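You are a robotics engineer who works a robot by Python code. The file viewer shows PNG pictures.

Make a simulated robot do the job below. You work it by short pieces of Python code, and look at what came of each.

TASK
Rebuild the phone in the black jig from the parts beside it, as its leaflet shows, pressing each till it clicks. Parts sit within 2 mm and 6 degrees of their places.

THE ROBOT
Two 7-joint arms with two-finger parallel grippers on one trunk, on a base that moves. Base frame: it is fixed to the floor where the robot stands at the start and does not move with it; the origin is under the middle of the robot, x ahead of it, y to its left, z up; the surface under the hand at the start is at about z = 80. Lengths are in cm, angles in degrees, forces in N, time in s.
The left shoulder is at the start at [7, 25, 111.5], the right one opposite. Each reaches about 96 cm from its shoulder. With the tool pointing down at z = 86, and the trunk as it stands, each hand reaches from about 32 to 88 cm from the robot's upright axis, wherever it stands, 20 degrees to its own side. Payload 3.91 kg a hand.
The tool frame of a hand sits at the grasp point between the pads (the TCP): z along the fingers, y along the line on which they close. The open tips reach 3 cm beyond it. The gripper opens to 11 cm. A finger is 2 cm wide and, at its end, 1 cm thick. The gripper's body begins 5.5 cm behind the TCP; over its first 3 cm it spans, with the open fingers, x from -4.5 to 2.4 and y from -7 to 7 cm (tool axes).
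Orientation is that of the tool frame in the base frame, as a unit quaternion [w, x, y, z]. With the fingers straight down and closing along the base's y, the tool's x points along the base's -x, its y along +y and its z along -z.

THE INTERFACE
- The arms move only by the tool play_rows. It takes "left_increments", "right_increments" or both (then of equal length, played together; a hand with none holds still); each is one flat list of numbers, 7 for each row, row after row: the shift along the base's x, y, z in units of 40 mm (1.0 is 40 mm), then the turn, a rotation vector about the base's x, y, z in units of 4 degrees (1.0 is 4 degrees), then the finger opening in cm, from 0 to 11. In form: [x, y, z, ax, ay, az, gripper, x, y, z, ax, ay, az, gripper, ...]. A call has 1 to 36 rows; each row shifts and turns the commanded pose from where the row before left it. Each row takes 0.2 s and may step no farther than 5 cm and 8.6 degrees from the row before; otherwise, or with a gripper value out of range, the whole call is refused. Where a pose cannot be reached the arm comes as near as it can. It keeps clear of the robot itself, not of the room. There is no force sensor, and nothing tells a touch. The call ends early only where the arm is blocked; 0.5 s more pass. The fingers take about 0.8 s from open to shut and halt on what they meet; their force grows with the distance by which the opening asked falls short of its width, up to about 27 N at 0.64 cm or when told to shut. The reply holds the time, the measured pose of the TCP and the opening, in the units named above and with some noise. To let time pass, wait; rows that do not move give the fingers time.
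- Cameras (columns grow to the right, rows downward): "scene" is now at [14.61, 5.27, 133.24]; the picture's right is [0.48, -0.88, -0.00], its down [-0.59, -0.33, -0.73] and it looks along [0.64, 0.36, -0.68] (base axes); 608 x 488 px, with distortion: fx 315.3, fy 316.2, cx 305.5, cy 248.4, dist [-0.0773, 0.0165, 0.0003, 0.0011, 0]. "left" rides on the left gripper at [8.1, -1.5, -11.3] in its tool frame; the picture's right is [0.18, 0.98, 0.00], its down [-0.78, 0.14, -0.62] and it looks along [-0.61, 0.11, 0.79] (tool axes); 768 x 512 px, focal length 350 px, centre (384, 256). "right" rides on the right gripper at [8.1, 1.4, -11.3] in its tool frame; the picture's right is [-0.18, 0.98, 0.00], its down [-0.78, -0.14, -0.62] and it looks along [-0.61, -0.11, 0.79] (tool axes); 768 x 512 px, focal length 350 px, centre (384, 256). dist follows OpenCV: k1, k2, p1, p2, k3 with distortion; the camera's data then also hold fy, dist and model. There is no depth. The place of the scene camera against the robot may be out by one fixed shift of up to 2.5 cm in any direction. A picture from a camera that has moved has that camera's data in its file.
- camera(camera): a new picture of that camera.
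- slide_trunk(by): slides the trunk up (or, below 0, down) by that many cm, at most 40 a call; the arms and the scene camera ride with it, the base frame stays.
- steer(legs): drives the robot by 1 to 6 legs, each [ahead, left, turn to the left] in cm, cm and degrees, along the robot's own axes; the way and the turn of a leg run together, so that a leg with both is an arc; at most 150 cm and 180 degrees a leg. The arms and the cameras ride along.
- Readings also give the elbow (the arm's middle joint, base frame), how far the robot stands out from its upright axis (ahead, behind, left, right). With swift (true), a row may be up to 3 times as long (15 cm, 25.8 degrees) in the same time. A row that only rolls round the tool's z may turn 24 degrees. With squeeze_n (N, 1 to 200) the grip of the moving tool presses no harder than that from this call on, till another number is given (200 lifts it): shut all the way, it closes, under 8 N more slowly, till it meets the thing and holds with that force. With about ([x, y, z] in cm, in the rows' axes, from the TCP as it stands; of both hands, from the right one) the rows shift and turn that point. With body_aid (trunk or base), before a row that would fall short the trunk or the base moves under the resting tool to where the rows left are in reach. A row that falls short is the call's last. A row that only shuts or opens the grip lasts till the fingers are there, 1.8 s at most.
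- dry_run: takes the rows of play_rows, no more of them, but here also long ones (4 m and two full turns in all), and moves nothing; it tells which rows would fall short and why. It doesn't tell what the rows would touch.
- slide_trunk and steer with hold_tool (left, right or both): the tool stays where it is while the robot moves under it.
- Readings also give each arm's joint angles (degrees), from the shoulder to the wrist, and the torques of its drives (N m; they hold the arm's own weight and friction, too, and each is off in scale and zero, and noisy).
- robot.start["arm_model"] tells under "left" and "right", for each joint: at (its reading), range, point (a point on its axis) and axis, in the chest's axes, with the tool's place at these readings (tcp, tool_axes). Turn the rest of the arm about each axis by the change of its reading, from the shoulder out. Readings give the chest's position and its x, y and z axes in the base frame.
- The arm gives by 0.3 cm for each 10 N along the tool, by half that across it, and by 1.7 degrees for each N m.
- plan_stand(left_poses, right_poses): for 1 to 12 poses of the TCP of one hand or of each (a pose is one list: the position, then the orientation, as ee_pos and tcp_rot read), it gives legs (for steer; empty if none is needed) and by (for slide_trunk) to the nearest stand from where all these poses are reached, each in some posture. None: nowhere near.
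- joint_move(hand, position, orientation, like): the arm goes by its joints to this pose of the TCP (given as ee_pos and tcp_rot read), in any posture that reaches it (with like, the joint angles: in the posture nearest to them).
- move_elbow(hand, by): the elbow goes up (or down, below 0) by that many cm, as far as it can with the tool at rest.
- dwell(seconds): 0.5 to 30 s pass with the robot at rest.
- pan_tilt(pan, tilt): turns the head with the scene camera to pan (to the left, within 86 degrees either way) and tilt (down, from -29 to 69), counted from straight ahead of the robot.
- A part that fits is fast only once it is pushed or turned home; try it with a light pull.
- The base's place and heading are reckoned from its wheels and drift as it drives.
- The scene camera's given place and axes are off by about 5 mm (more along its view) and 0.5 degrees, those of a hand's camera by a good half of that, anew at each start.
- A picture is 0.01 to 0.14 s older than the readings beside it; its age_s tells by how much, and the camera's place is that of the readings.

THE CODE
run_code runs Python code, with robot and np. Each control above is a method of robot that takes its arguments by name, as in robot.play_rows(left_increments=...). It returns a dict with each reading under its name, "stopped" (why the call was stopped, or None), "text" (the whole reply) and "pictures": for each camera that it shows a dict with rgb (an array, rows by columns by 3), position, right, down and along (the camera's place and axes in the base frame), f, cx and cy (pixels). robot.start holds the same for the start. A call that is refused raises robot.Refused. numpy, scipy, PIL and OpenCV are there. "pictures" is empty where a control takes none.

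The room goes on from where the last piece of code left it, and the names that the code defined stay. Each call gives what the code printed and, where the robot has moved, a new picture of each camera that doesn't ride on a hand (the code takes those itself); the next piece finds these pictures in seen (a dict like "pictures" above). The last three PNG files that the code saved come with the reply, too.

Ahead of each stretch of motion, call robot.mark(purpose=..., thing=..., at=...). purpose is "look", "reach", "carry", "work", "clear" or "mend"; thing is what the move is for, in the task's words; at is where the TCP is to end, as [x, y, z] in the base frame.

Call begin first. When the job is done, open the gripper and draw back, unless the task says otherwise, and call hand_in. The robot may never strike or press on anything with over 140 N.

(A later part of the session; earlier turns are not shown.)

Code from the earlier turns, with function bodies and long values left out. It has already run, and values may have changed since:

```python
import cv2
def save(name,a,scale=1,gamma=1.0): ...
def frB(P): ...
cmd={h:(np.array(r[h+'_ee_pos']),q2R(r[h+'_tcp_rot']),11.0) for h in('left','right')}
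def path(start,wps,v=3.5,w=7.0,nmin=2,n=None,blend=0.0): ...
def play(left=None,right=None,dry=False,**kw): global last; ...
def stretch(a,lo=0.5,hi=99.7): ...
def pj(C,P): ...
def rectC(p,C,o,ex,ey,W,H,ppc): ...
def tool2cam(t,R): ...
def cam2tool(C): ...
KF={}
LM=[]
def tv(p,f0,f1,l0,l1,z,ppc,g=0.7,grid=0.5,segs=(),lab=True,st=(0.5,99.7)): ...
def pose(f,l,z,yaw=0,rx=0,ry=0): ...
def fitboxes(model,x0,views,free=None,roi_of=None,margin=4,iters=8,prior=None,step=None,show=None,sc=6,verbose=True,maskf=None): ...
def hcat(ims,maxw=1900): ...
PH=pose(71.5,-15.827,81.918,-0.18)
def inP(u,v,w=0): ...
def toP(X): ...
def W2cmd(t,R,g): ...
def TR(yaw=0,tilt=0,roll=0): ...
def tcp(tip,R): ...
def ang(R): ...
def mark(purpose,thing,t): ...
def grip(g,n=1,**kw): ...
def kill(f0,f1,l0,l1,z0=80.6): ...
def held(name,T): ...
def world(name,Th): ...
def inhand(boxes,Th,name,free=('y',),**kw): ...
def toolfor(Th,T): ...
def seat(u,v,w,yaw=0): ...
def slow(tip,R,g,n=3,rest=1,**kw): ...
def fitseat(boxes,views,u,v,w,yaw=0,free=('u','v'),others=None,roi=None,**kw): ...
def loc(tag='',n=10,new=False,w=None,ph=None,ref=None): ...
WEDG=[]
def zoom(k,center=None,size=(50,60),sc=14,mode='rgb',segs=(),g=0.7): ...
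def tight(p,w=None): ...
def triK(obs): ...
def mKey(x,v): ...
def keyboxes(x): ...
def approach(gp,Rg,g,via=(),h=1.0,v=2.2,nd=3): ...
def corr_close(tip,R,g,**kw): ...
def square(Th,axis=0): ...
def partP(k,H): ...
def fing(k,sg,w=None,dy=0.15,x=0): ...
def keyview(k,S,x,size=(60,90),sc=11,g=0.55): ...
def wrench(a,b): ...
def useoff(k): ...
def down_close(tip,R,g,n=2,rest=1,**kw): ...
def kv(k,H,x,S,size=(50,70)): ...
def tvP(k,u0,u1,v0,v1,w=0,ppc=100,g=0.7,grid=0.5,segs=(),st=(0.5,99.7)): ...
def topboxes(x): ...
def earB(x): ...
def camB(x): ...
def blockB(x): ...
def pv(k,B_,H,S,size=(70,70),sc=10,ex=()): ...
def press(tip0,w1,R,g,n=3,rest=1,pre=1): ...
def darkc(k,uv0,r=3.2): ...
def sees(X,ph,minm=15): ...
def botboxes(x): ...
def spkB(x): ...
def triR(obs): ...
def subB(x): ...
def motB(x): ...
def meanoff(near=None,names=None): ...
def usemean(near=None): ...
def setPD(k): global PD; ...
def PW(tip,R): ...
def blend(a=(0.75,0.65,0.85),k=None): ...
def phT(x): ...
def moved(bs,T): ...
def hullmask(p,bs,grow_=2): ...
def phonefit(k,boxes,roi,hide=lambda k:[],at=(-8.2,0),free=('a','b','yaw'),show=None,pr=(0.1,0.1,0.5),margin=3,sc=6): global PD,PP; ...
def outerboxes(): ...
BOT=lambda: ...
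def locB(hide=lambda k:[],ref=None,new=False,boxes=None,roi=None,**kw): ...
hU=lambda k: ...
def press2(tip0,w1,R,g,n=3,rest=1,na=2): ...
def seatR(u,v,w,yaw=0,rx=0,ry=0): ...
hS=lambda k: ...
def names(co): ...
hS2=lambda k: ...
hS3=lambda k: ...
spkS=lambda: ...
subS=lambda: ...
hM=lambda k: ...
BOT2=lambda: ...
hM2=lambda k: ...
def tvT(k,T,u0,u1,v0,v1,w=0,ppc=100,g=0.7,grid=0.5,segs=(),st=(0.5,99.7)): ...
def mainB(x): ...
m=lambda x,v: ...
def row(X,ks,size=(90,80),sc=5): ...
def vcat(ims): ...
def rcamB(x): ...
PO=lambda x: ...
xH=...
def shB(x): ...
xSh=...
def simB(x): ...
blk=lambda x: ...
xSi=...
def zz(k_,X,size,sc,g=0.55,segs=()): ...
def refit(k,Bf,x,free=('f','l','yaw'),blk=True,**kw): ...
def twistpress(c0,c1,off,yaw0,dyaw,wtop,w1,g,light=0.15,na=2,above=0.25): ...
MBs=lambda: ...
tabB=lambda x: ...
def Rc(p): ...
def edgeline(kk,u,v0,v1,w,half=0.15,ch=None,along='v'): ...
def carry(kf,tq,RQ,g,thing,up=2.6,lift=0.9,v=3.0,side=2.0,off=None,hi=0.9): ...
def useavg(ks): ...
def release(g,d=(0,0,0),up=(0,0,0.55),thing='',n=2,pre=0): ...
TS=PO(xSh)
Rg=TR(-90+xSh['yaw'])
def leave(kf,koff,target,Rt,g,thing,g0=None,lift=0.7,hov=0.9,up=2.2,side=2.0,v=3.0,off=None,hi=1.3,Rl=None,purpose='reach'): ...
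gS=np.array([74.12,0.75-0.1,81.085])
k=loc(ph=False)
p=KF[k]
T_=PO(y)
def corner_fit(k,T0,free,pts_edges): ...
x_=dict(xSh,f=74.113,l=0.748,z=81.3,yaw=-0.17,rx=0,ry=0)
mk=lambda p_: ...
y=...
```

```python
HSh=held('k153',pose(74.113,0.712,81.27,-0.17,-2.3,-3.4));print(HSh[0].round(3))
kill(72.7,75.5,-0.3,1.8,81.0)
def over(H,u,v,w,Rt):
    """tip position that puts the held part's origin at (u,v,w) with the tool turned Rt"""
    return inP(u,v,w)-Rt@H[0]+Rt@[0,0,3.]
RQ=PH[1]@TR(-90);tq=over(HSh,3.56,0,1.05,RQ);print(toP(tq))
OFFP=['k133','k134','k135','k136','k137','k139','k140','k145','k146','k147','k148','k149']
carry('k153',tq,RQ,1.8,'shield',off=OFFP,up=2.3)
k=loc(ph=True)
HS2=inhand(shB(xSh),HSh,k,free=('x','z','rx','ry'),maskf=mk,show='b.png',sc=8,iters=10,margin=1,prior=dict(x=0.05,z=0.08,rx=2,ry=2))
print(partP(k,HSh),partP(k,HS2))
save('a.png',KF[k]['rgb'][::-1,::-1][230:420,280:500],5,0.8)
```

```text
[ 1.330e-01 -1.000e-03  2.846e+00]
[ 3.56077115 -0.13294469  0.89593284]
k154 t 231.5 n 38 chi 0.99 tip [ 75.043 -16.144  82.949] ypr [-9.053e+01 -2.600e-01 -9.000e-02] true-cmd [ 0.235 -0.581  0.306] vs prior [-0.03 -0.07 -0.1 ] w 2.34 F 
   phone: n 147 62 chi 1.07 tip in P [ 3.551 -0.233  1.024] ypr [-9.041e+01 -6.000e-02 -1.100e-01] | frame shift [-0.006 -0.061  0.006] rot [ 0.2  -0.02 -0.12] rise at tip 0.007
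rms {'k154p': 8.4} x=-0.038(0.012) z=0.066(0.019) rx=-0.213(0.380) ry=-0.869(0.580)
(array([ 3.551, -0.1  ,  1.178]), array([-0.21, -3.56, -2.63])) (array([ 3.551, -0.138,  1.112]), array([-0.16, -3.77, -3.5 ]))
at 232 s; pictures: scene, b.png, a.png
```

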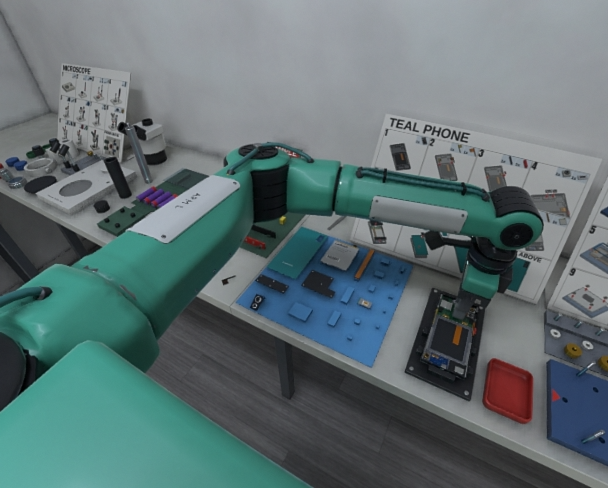

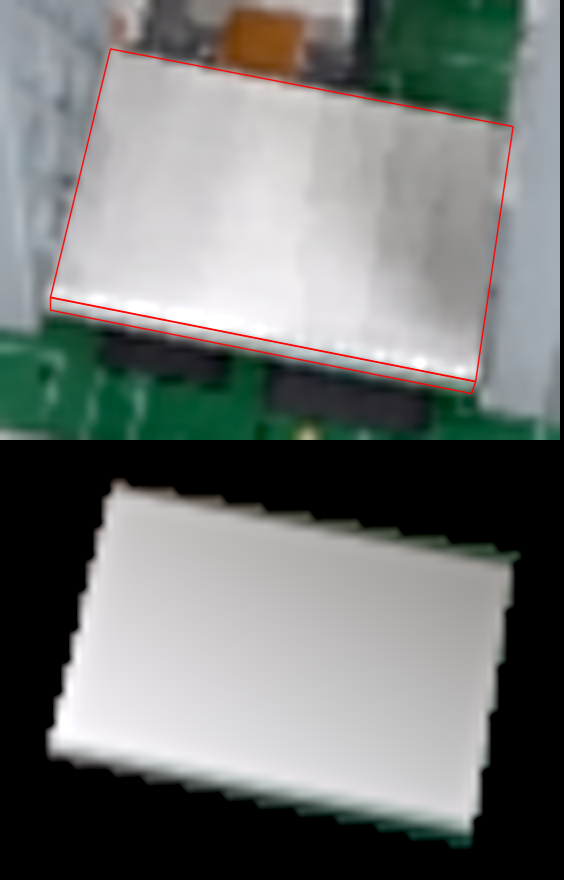

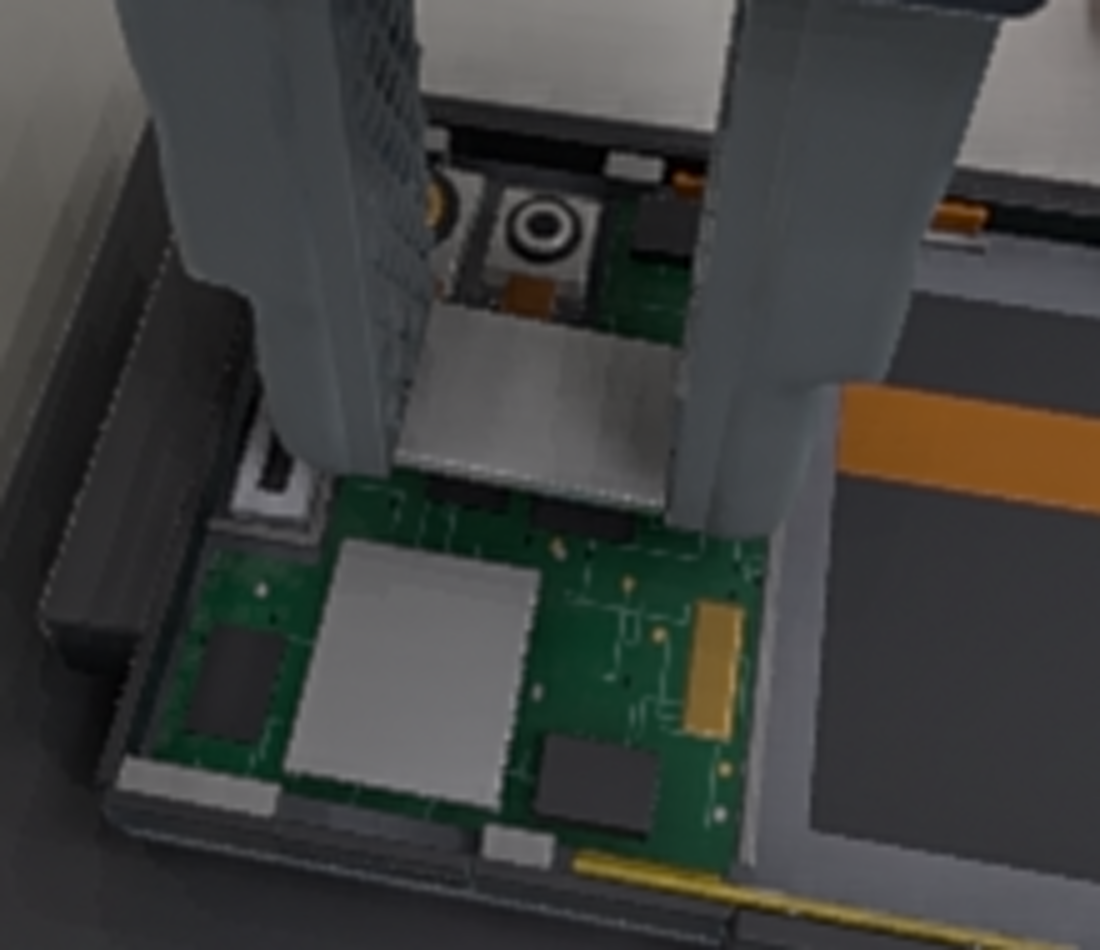

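```python
HSh=(HSh[0]+[-0.022,0,0.04],HS2[1])
RQ=PH[1]@TR(-90,-1.5,-1.5)
RQ=PH[1]@TR(-90);tq=over(HSh,3.565,0,0.46,RQ);print(toP(tq))
blend();slow(tq,RQ,1.8,n=3,rest=1)
k=loc(ph=True,ref='k154');print(partP(k,HSh),fing(k,1,dy=0.5),fing(k,-1,dy=0.5))
for kk in('k154p',k):
    xs=fitseat(rcamB(xH),[kk],3.93,-2.52,0.01,0,free=('u','v','yaw'),others=[],maskf=lambda p_:tight(p_)*hullmask(p_,shB(xSh)(world(kk,HSh))),iters=10,margin=1)
```

```text
[ 3.56577115 -0.11094469  0.34593284]
k155 t 232.8 n 20 chi 1.19 tip [ 75.111 -15.947  82.278] ypr [-9.007e+01 -2.100e-01 -5.000e-02] true-cmd [ 0.286 -0.462  0.296] vs prior [-0.06 -0.05 -0.02] w 2.34 F [ 0.6 -0.4 -0.5]
   phone: n 136 64 chi 0.91 tip in P [ 3.608 -0.019  0.348] ypr [-8.994e+01 -7.000e-02 -1.200e-01] | frame shift [ 0.004 -0.081  0.008] rot [ 0.14 -0.07 -0.13] rise at tip 0.012
(array([3.607, 0.092, 0.462]), array([ 0.31, -3.76, -3.48])) [ 5.278 -0.012  0.344] [ 1.938 -0.026  0.351]
rms {'k154p': 4.8} u=3.942(0.002) v=-2.516(0.002) yaw=-1.586(0.425)
rms {'k155p': 4.9} u=3.945(0.001) v=-2.512(0.002) yaw=-1.322(0.242)
at 233 s; pictures: scene
```

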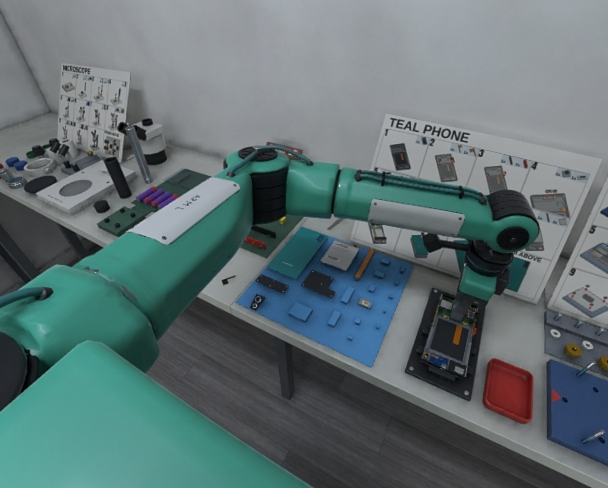

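```python
release(2.8,d=(-0.035,-0.075,-0.01),up=(0,0.0,0.5),thing='shield',pre=2)
k=loc(ph=True,ref='k154')
xs=fitseat(shB(xSh),[k],3.56,0,0.27,0,free=('u','v','w','yaw'),others=[],maskf=tight,show='b.png',sc=8,iters=10,margin=2)
xs=fitseat(shB(xSh),[k],3.56,0,0.265,0,free=('u','v','yaw'),others=[],maskf=tight,iters=10,margin=2)
save('a.png',KF[k]['rgb'][::-1,::-1][230:420,280:500],5,0.8)
```

```text
k156 t 234.5 n 31 chi 0.90 tip [ 75.089 -16.063  82.634] ypr [-89.96  -0.44  -0.18] true-cmd [ 0.306 -0.515  0.161] vs prior [ 0.04 -0.07  0.05] w 2.85 F [ 0.4  0.1 -0.2]
   phone: n 147 59 chi 1.07 tip in P [ 3.581 -0.087  0.699] ypr [-89.35  -0.16  -0.23] | frame shift [ 0.01  -0.096  0.015] rot [ 0.28 -0.04 -0.6 ] rise at tip 0.017
rms {'k156p': 8.1} u=3.527(0.003) v=-0.008(0.012) w=0.343(0.020) yaw=-0.065(0.176)
rms {'k156p': 8.3} u=3.533(0.003) v=-0.053(0.003) yaw=-0.079(0.192)
at 234 s; pictures: scene, b.png, a.png
```

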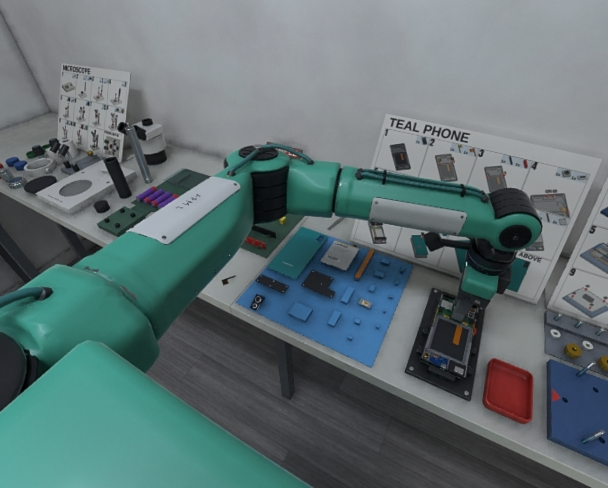

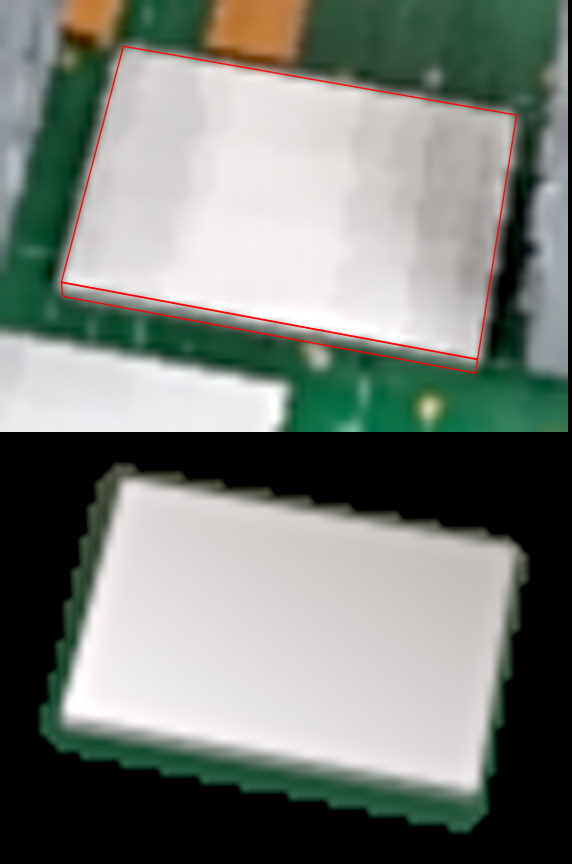

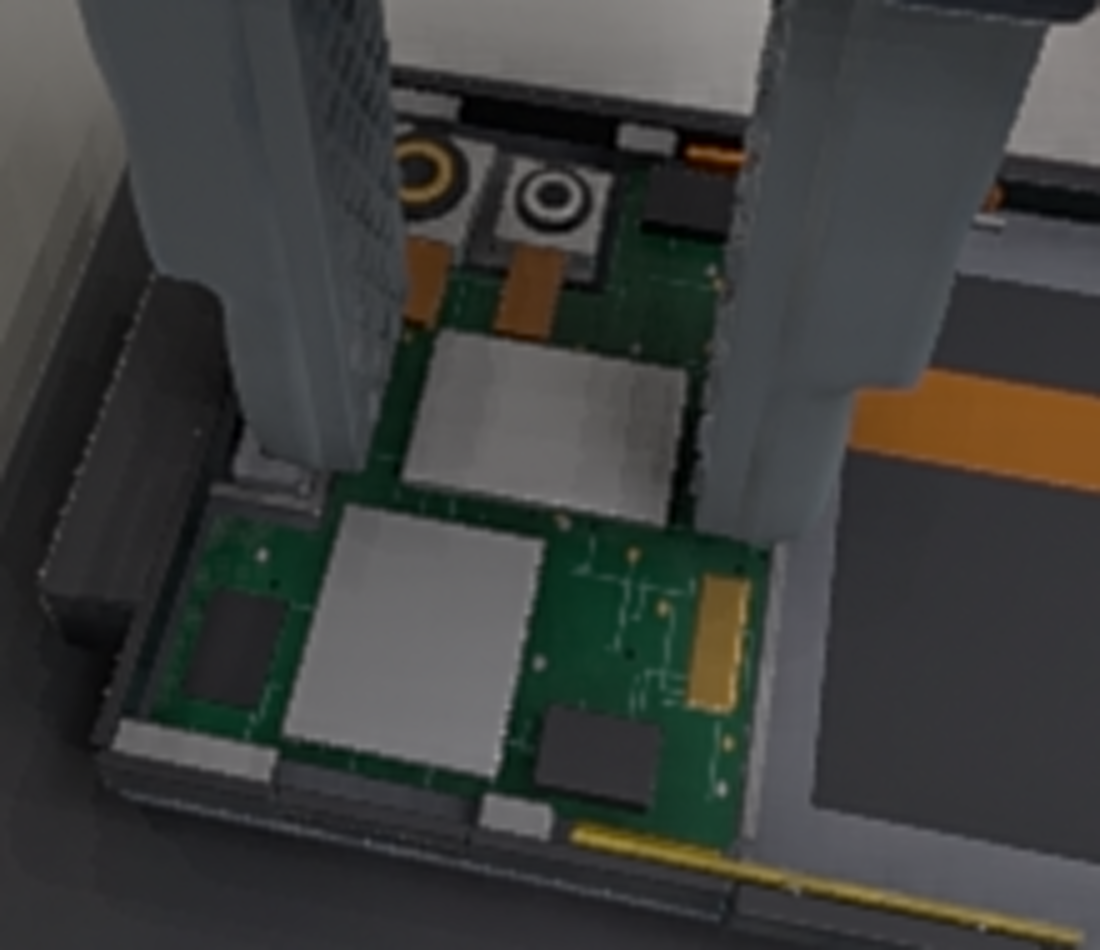

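```python
Rp=PH[1]@TR(-90)
mark('work','shield',tcp(inP(3.54,-0.03,0.33),Rp))
blend();press2(inP(3.54,-0.03,0.78),-0.17,Rp,0.3,n=3,rest=1,na=2)
k=loc(ph=True,ref='k156');print(fing(k,1),fing(k,-1))
save('a.png',KF[k]['rgb'][::-1,::-1][230:420,280:500],5,0.8)
```

```text
k157 t 235.7 n 30 chi 1.16 tip [ 74.99  -16.003  82.261] ypr [-9.096e+01  7.000e-02  4.700e-01] true-cmd [ 0.203 -0.471  0.662] vs prior [-0.06 -0.06 -0.04] w 0.35 F [-1.3  0.5 11.8]
   phone: n 177 71 chi 0.92 tip in P [ 3.48  -0.025  0.338] ypr [-90.47   0.4    0.48] | frame shift [ 0.011 -0.109  0.006] rot [ 0.34  0.   -0.49] rise at tip 0.005
[ 3.805 -0.026  0.341] [ 3.155 -0.023  0.335]
at 236 s; pictures: scene, a.png
```

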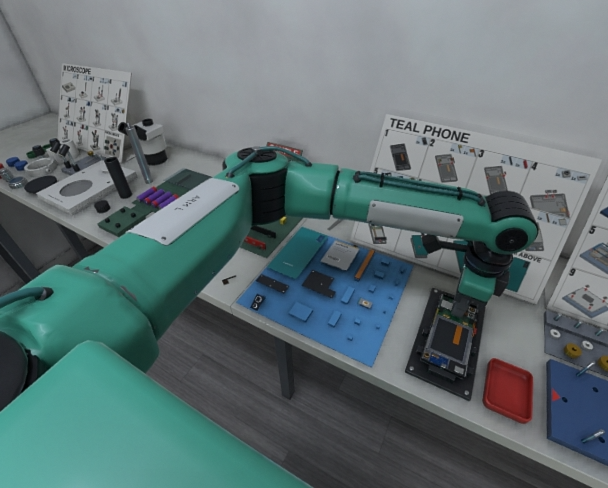

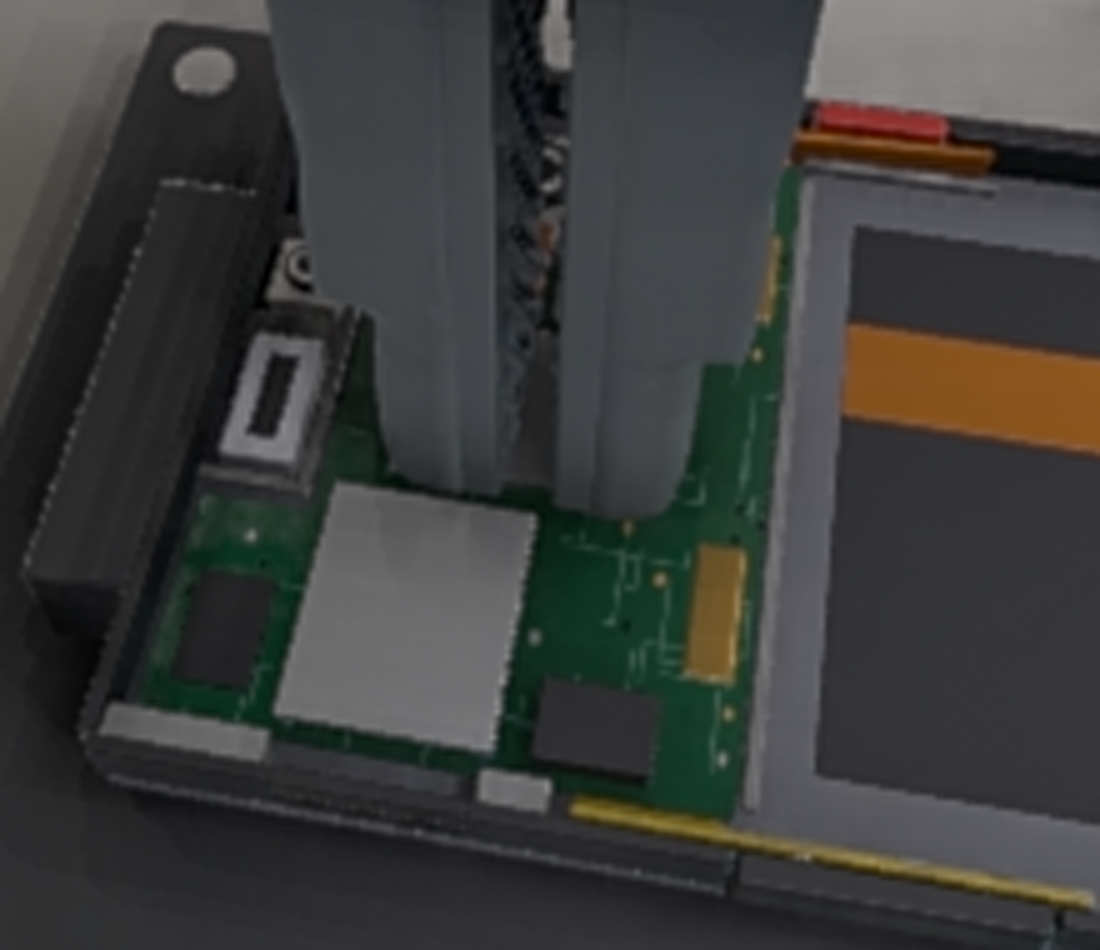

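```python
PDkeep=PD
def asphone(k,ref):
    global PD
    keep=PD;setPD(ref);t,R=cam2tool(KF[k]['C']);q=dict(KF[k]);q['C']=tool2cam(PD[0].T@(t-PD[1]),PD[0].T@R);q['skip']=True;q['ph']=True;PD=keep;return q
XV={k_:asphone(k_,'k89') for k_ in('k90','k91','k92')}
def sideP(p,u0,u1,w0,w1,v=3.755,ppc=250,g=0.6,st=(0.5,99)):
    if isinstance(p,str): p=KF[p]
    a=rectC(p,p['C'],inP(u1,v,w1),PH[1]@[-1,0,0],PH[1]@[0,0,-1],u1-u0,w1-w0,ppc)
    im=np.ascontiguousarray((255*(np.clip(stretch(a,*st),0,255)/255)**g).astype(np.uint8))
    for u_ in np.arange(np.ceil(u0/.5)*.5,u1,.5):
        cv2.putText(im,'%.1f'%u_,(int((u1-u_)*ppc)-14,12),0,0.42,(0,255,0),1,cv2.LINE_AA)
        for w_ in np.arange(np.ceil(w0/.1)*.1,w1,.1):
            x_,y_=int(round((u1-u_)*ppc)),int(round((w1-w_)*ppc));im[max(y_-1,0):y_+1,max(x_-1,0):x_+2]=(255,0,255)
    for w_ in np.arange(np.ceil(w0/.1)*.1,w1,.1): cv2.putText(im,'%.1f'%w_,(0,int((w1-w_)*ppc)+4),0,0.42,(0,255,0),1,cv2.LINE_AA)
    return im
ims=[sideP(p_,2.8,5.9,-0.5,0.9,ppc=280,st=(1,80)) for p_ in(XV['k90'],XV['k91'],XV['k92'],'k4p','k53p','k154p','k156p','k157p')]
save('a.png',vcat([hcat(ims[i:i+2]) for i in range(0,8,2)]))
```

```text
at 236 s; pictures: a.png
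```

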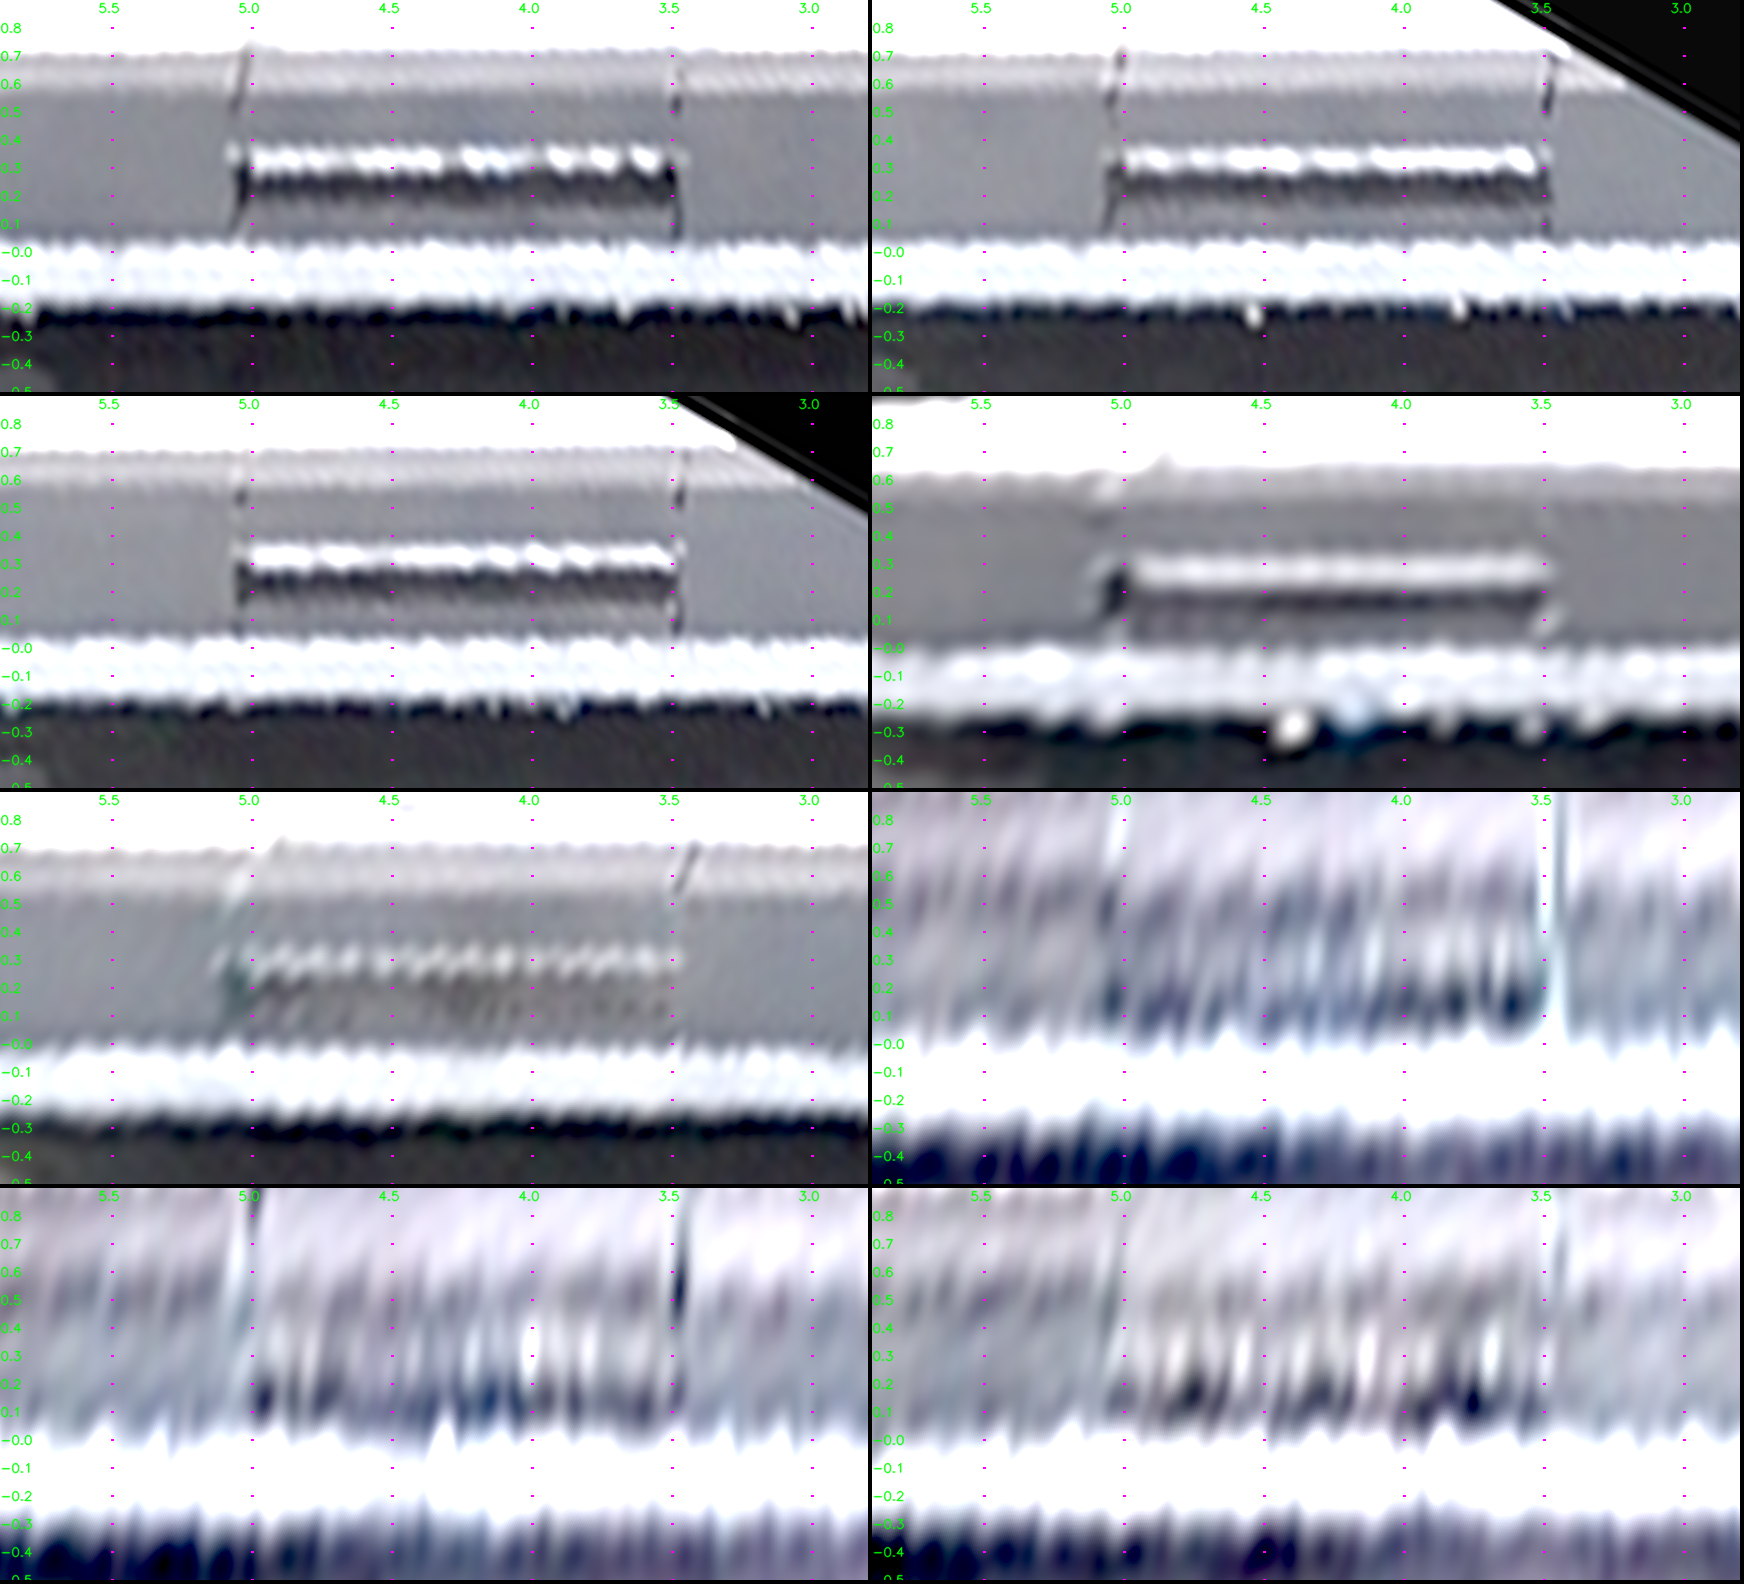

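```python
save('a.png',hcat([tv(k_,66.5,73,-1.5,6,81.09,110) for k_ in('k1','k151')]))
xSi2=fitboxes(lambda x,v:simB(x)(PO(x))+blk(x),xSi,['k69','k1','k81','k15','k130','k151','k152','k143','k12'],iters=10,show='b.png',sc=4,margin=3,maskf=tight)
```

```text
rms {'k69': 7.2, 'k1': 5.0, 'k81': 5.8, 'k15': 7.0, 'k130': 5.3, 'k151': 8.6, 'k152': 7.7, 'k143': 5.5, 'k12': 7.2} f=69.650(0.001) l=1.862(0.001) z=81.035(0.006) yaw=-0.134(0.028) W=1.495(0.001) L=2.496(0.001) p0=0.048(0.007) p1=0.164(0.006) C=1.738(0.006) ct=0.184(0.002) ch=0.249(0.006) sw=0.878(0.001) s0=-1.899(0.002) s1=-0.698(0.001) gw=0.608(0.002) g0=-1.728(0.002) g1=-0.970(0.002) gh=0.025(0.002) pf=0.032(0.002) pl=-1.200(0.003) pL=1.042(0.004) pW=2.300(0.005)
at 236 s; pictures: a.png, b.png
```

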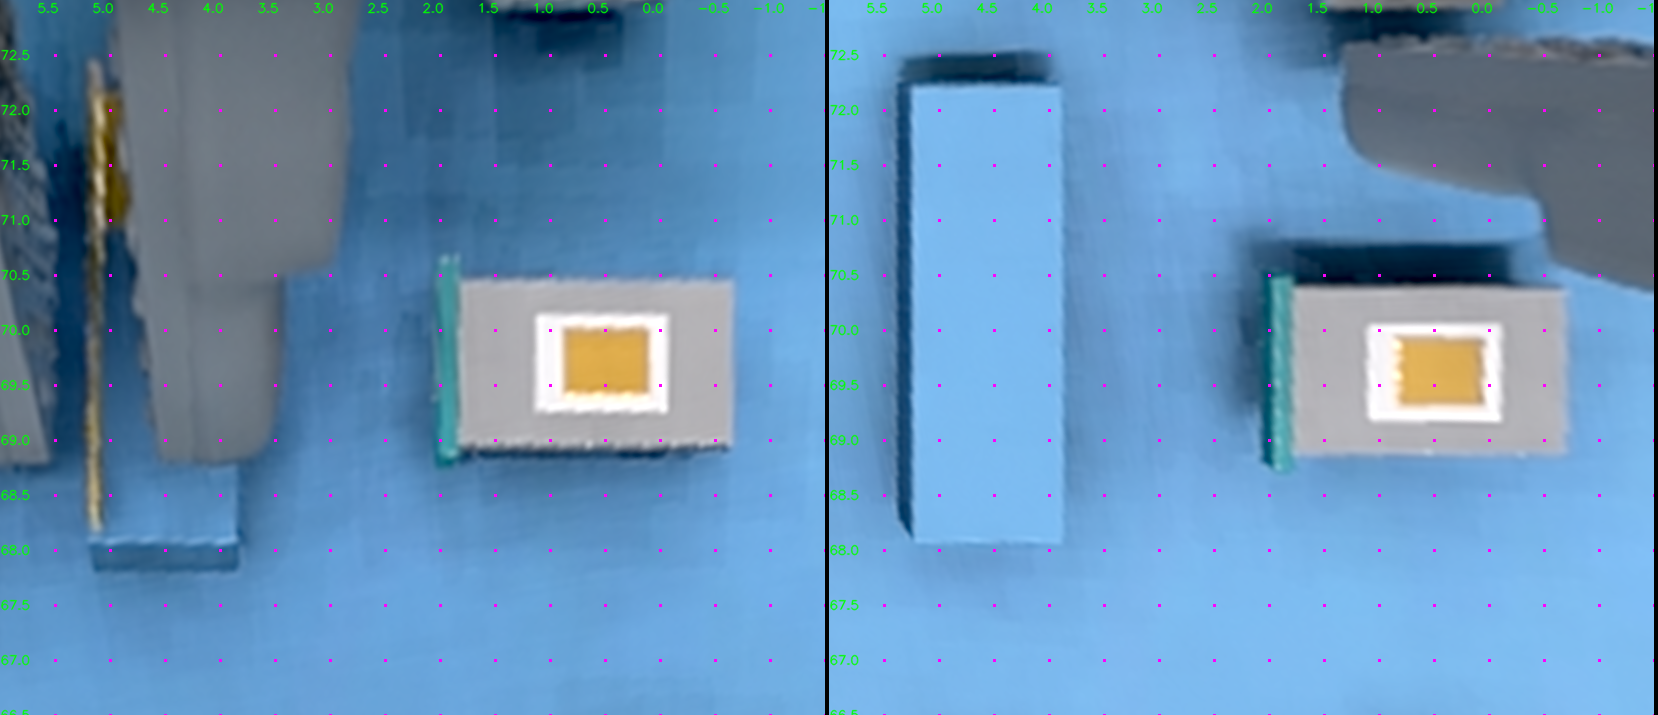

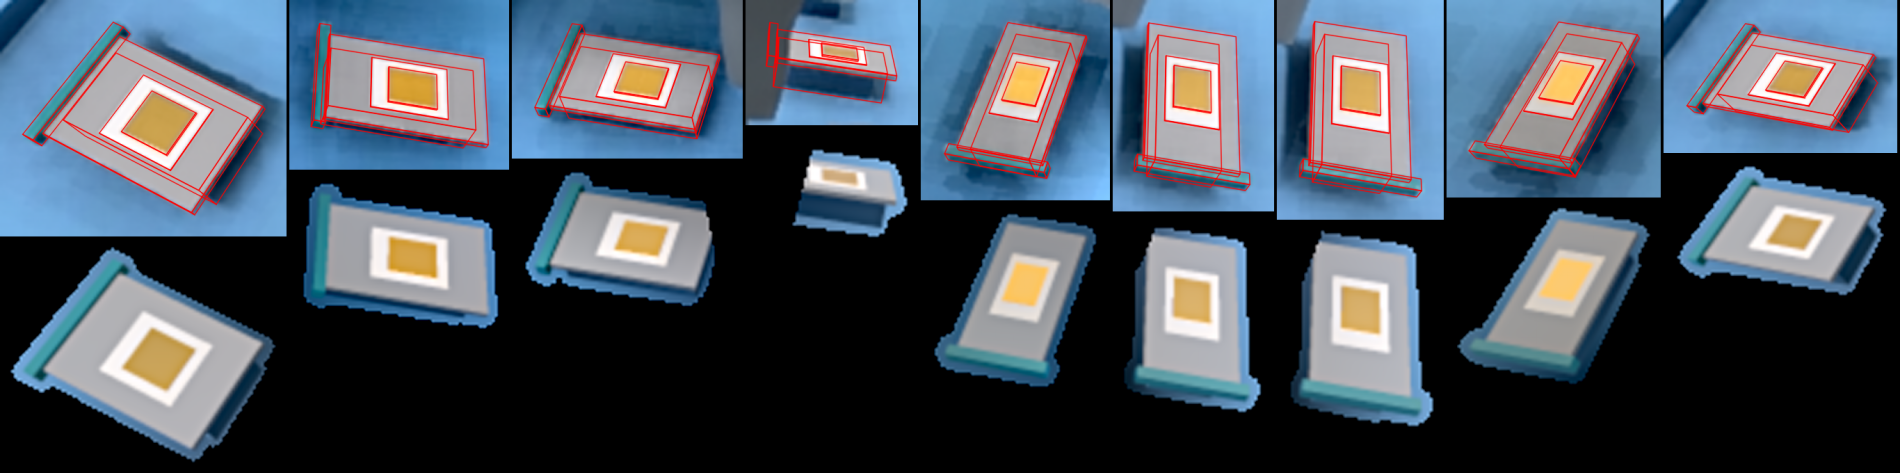

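```python
xSi=xSi2;setPD('k156');TSi=PO(xSi);Rg=TR(-90+xSi['yaw']);gSi=TSi[0]+TSi[1]@[0,0.574,-0.23]
OFFM=['k130','k131','k132','k142','k143','k144','k151','k152','k153']
leave('k157','k156',gSi,Rg,2.6,'SIM tray',up=1.7,off=OFFM,hov=1.0,hi=1.3)
k=loc(ph=False);p=KF[k]
y=refit(k,simB,xSi,show='b.png',sc=6);T_=PO(y);print('tip in part',(T_[1].T@(p['tip']-T_[0])).round(3),ang(T_[1].T@p['R']).round(2))
```

```text
k158 t 238.4 n 61 chi 1.30 tip [69.564  2.603 81.82 ] ypr [-9.03e+01 -2.20e-01  4.00e-02] true-cmd [ 0.183 -0.381  0.283] vs prior [-0.02 -0.1   0.05] w 2.54 F 
rms {'k158': 5.5} f=69.654(0.004) l=1.865(0.002) yaw=-0.392(0.139)
tip in part [-0.095  0.737  0.785] [-8.991e+01 -2.200e-01  4.000e-02]
at 238 s; pictures: scene, b.png
```

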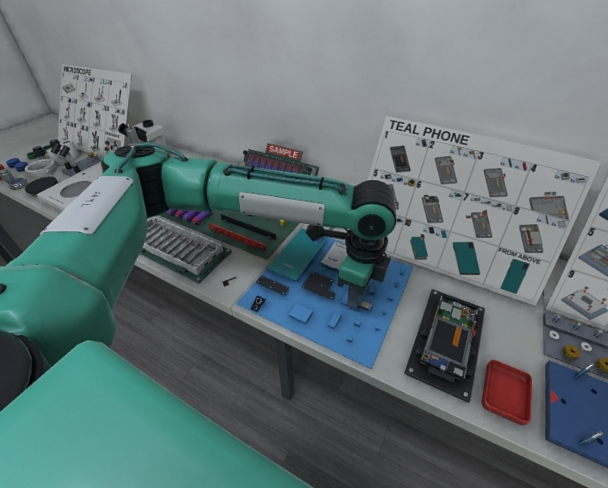

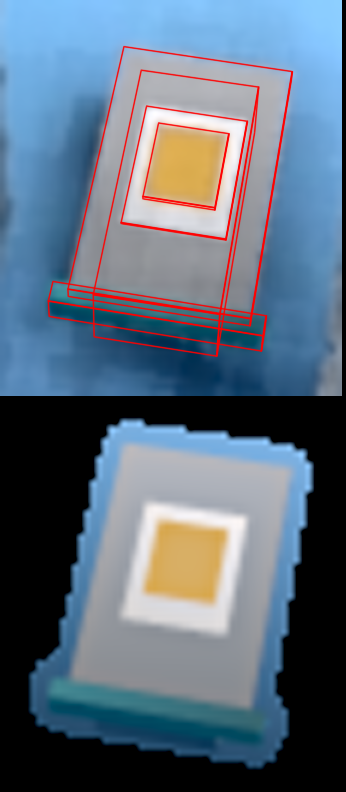

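```python
blend();slow(gSi,Rg,2.25,n=3,rest=1)
k=loc(ph=False);p=KF[k]
y=refit(k,simB,xSi,show='b.png',sc=6);T_=PO(y);print('tip in part',(T_[1].T@(p['tip']-T_[0])).round(3),ang(T_[1].T@p['R']).round(2))
```

```text
k159 t 239.4 n 44 chi 1.43 tip [69.747  2.349 80.728] ypr [-9.023e+01  2.000e-02  1.300e-01] true-cmd [ 0.284 -0.518  0.196] vs prior [ 0.03 -0.12 -0.02] w 2.25 F 
rms {'k159': 5.1} f=69.658(0.004) l=1.870(0.002) yaw=-0.313(0.150)
tip in part [ 0.087  0.48  -0.306] [-8.992e+01  2.000e-02  1.300e-01]
at 239 s; pictures: scene, b.png
```

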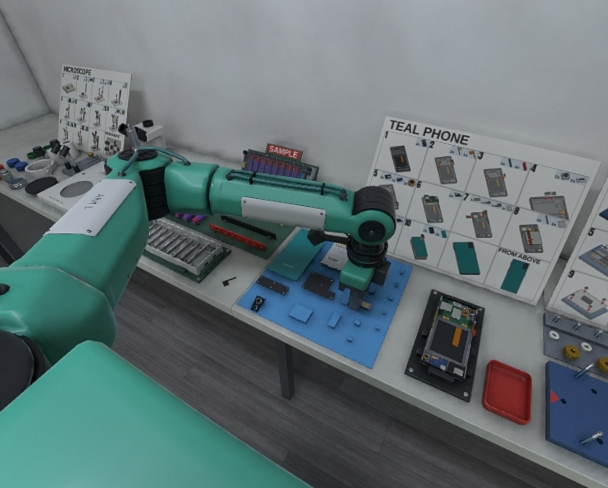

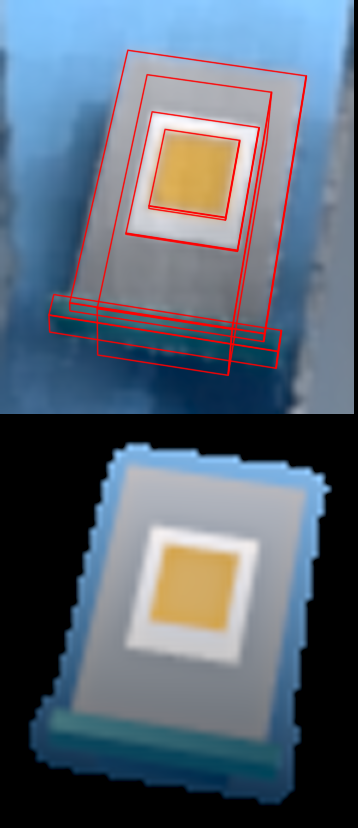

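```python
c=cmd['left'];p_=c[0]+frB(np.array([-0.075,0.04,0.0]))
play([(p_,c[1],2.25),(p_,c[1],2.25),(p_,c[1],1.1)],squeeze_n=7.5)
k=loc(ph=False);p=KF[k]
y=refit(k,simB,xSi,show='b.png',sc=8);T_=PO(y);print('tip in part',(T_[1].T@(p['tip']-T_[0])).round(3),ang(T_[1].T@p['R']).round(2))
y6=refit(k,simB,dict(xSi,**{a:y[a] for a in('f','l','yaw')}),free=('f','l','z','yaw','rx','ry'),iters=12)
```

```text
k160 t 240.5 n 33 chi 1.25 tip [69.657  2.359 80.756] ypr [-90.28   0.13  -0.31] true-cmd [ 0.291 -0.542  0.223] vs prior [-0.05 -0.13  0.03] w 1.76 F 
rms {'k160': 4.7} f=69.651(0.004) l=1.874(0.002) yaw=0.741(0.170)
tip in part [ 0.012  0.485 -0.279] [-91.02   0.13  -0.31]
rms {'k160': 4.7} f=69.648(0.005) l=1.874(0.009) z=81.019(0.014) yaw=0.682(0.201) rx=-0.854(0.176) ry=1.503(0.432)
at 241 s; pictures: scene, b.png
```

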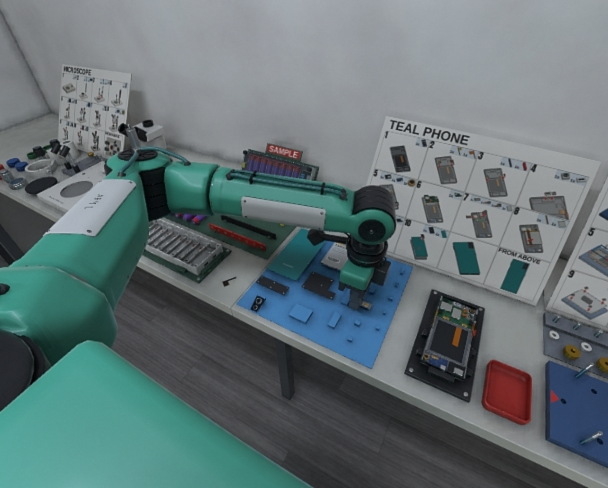

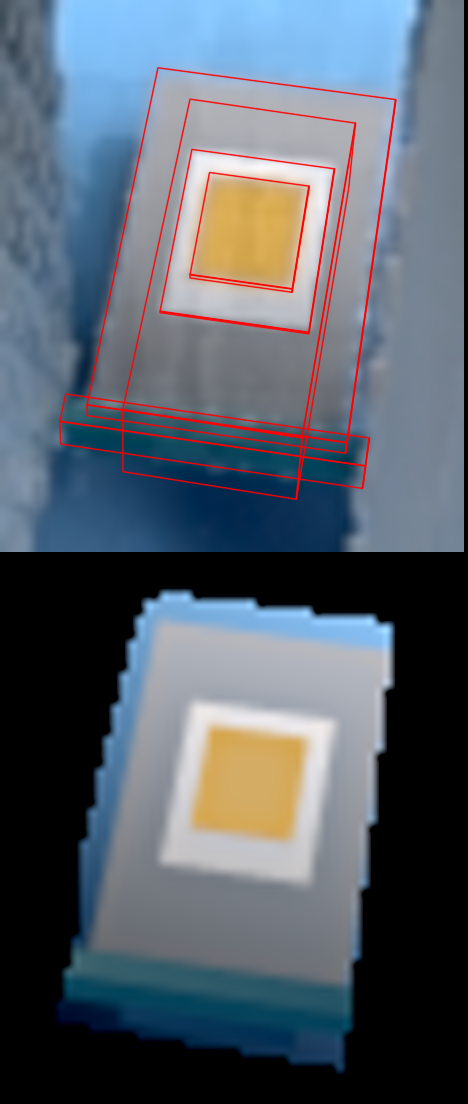

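```python
HSi=held('k160',T_);print(HSi[0].round(3))
kill(68.6,70.7,-0.8,2.2,81.0)
WS=0.25-0.106
tq,RQ=toolfor(HSi,seat(4.262,3.755+2.496+0.7,WS+0.05));print(toP(tq),ang(RQ))
t0=KF['k160']['tip'];R0=KF['k160']['R'];useoff('k160');c=cmd['left']
P0=W2cmd(tcp(t0+[0,0,1.1],R0),R0,1.1)
useavg(['k154','k155','k156','k158','k159','k160']);tw,Rw=PW(tq,RQ);mark('carry','SIM tray',tcp(tw,Rw))
P1=W2cmd(tcp(t0+[1.2,-1.6,1.7],R0),R0,1.1);P2=W2cmd(tcp(tw+[-0.7,2.0,0.5],Rw),Rw,1.1);P3=W2cmd(tcp(tw,Rw),Rw,1.1)
ps=[c]+path(c,[P0],n=2)+path(P0,[P1,P2,P3],v=2.5)
play(ps+[ps[-1]],squeeze_n=16)
k=loc(ph=True)
HS2=inhand(simB(xSi),HSi,k,free=('x','y','z','yaw','rx','ry'),maskf=tight,show='b.png',sc=8,iters=12,margin=2)
print(partP(k,HSi),partP(k,HS2))
save('a.png',KF[k]['rgb'][::-1,::-1][190:400,260:520],5,0.7)
```

```text
[-0.486 -0.005  2.722]
[ 4.27425298  7.43634887 -0.0848749 ] [-91.20292317   0.13473308  -0.30532606]
k161 t 243.0 n 21 chi 0.86 tip [75.917 -8.519 81.944] ypr [-9.174e+01  3.000e-02 -3.600e-01] true-cmd [ 0.301 -0.464  0.3  ] vs prior [ 0.01 -0.04 -0.03] w 1.71 F 
   phone: n 4 6 chi 0.69 tip in P [4.414e+00 7.356e+00 7.000e-03] ypr [-91.74   0.32  -0.36] | frame shift [-0.02  -0.033 -0.02 ] rot [ 0.29 -0.02 -0.  ] rise at tip 0.019
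rms {'k161p': 4.0} x=0.039(0.010) y=-0.014(0.005) z=-0.026(0.015) yaw=-0.348(0.211) rx=1.738(0.427) ry=-1.111(0.173)
(array([4.397, 6.871, 0.288]), array([-0.54,  0.06, -0.19])) (array([4.385, 6.911, 0.313]), array([-0.23,  1.82, -1.26]))
at 243 s; pictures: scene, b.png, a.png
```

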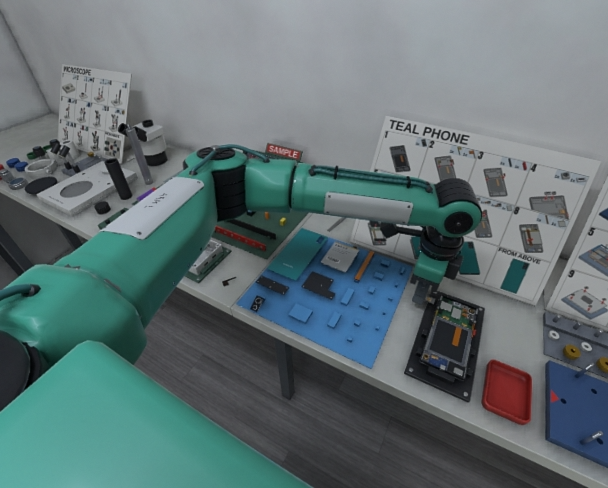

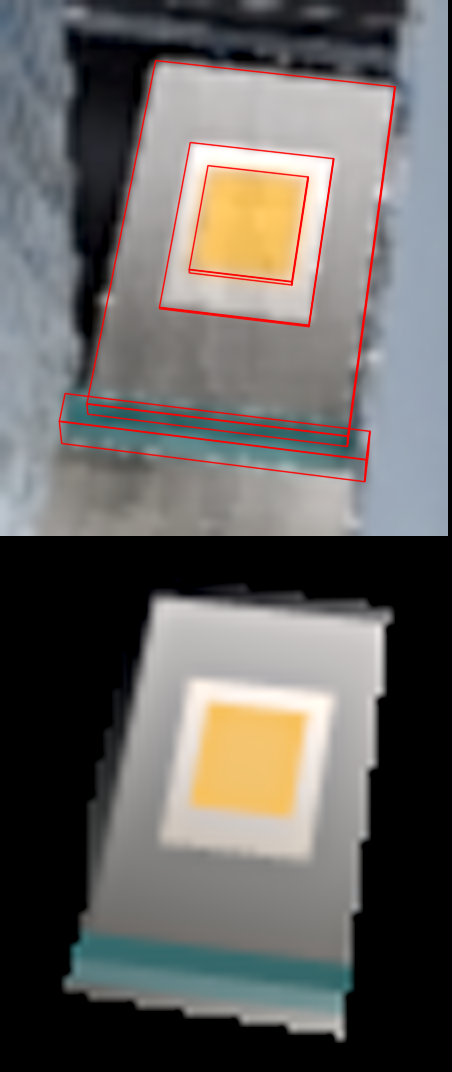

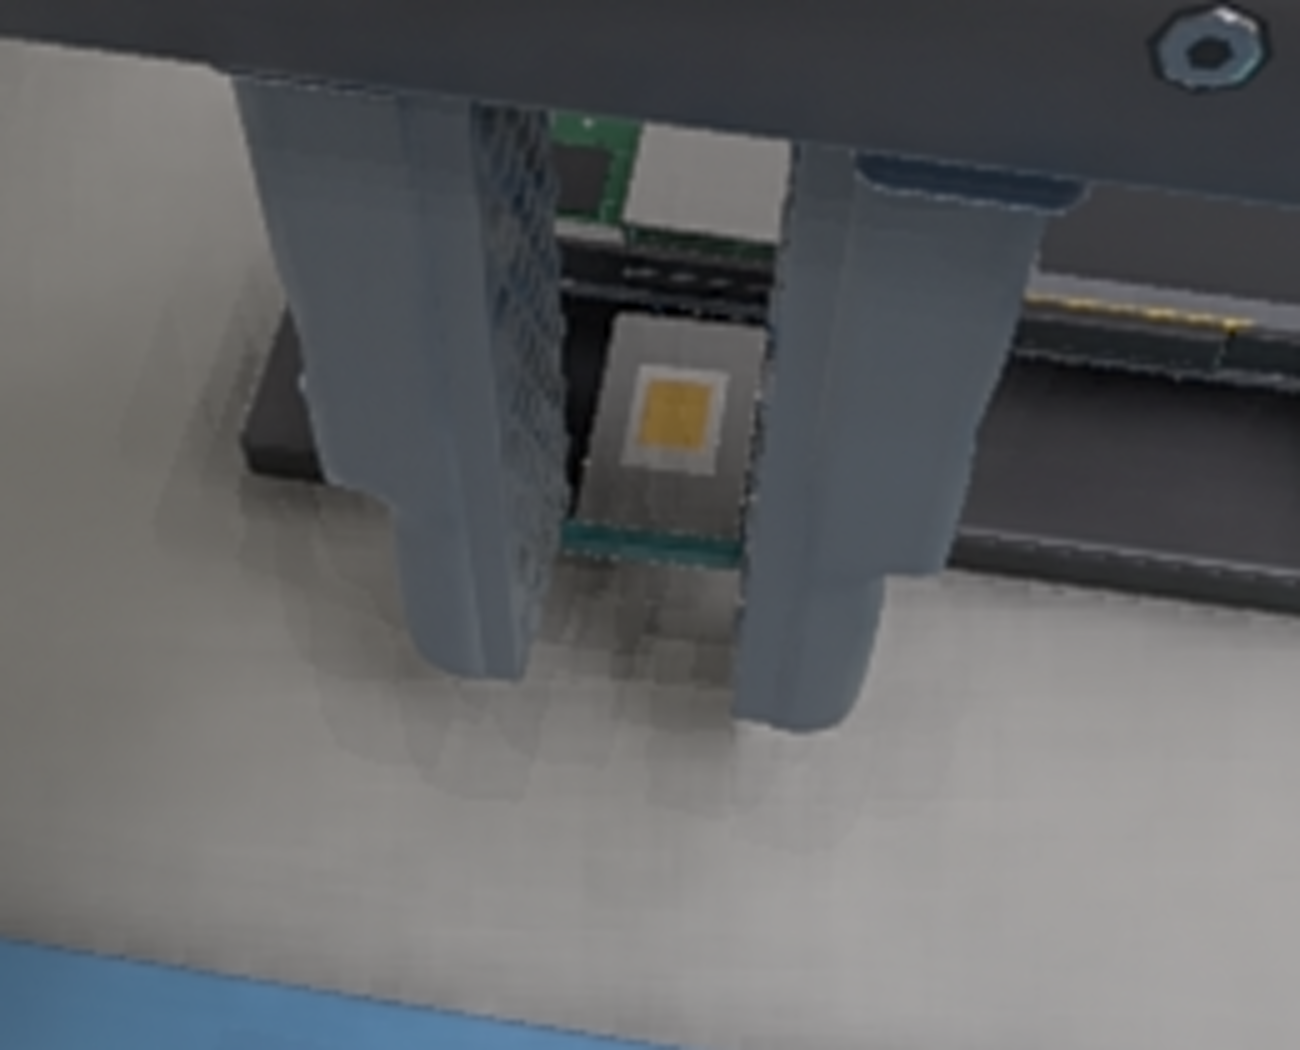

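```python
p=KF['k161'];im=np.ascontiguousarray(np.clip(p['rgb'],0,255).astype(np.uint8)).copy()
im=cv2.resize(255*(im/255.)**0.8,None,fx=2,fy=2,interpolation=cv2.INTER_CUBIC).clip(0,255).astype(np.uint8)
for l in LM:
    for nm,col in(('k161',(255,0,0)),('k161p',(0,255,0))):
        if nm in l['obs']:
            uv=pj(KF[nm]['C'],l['X']);cv2.circle(im,tuple((uv*2+.5).astype(int).tolist()),4,col,1)
save('a.png',im[::-1,::-1])
print(len(WEDG))
```

```text
0
at 243 s; pictures: a.png
```

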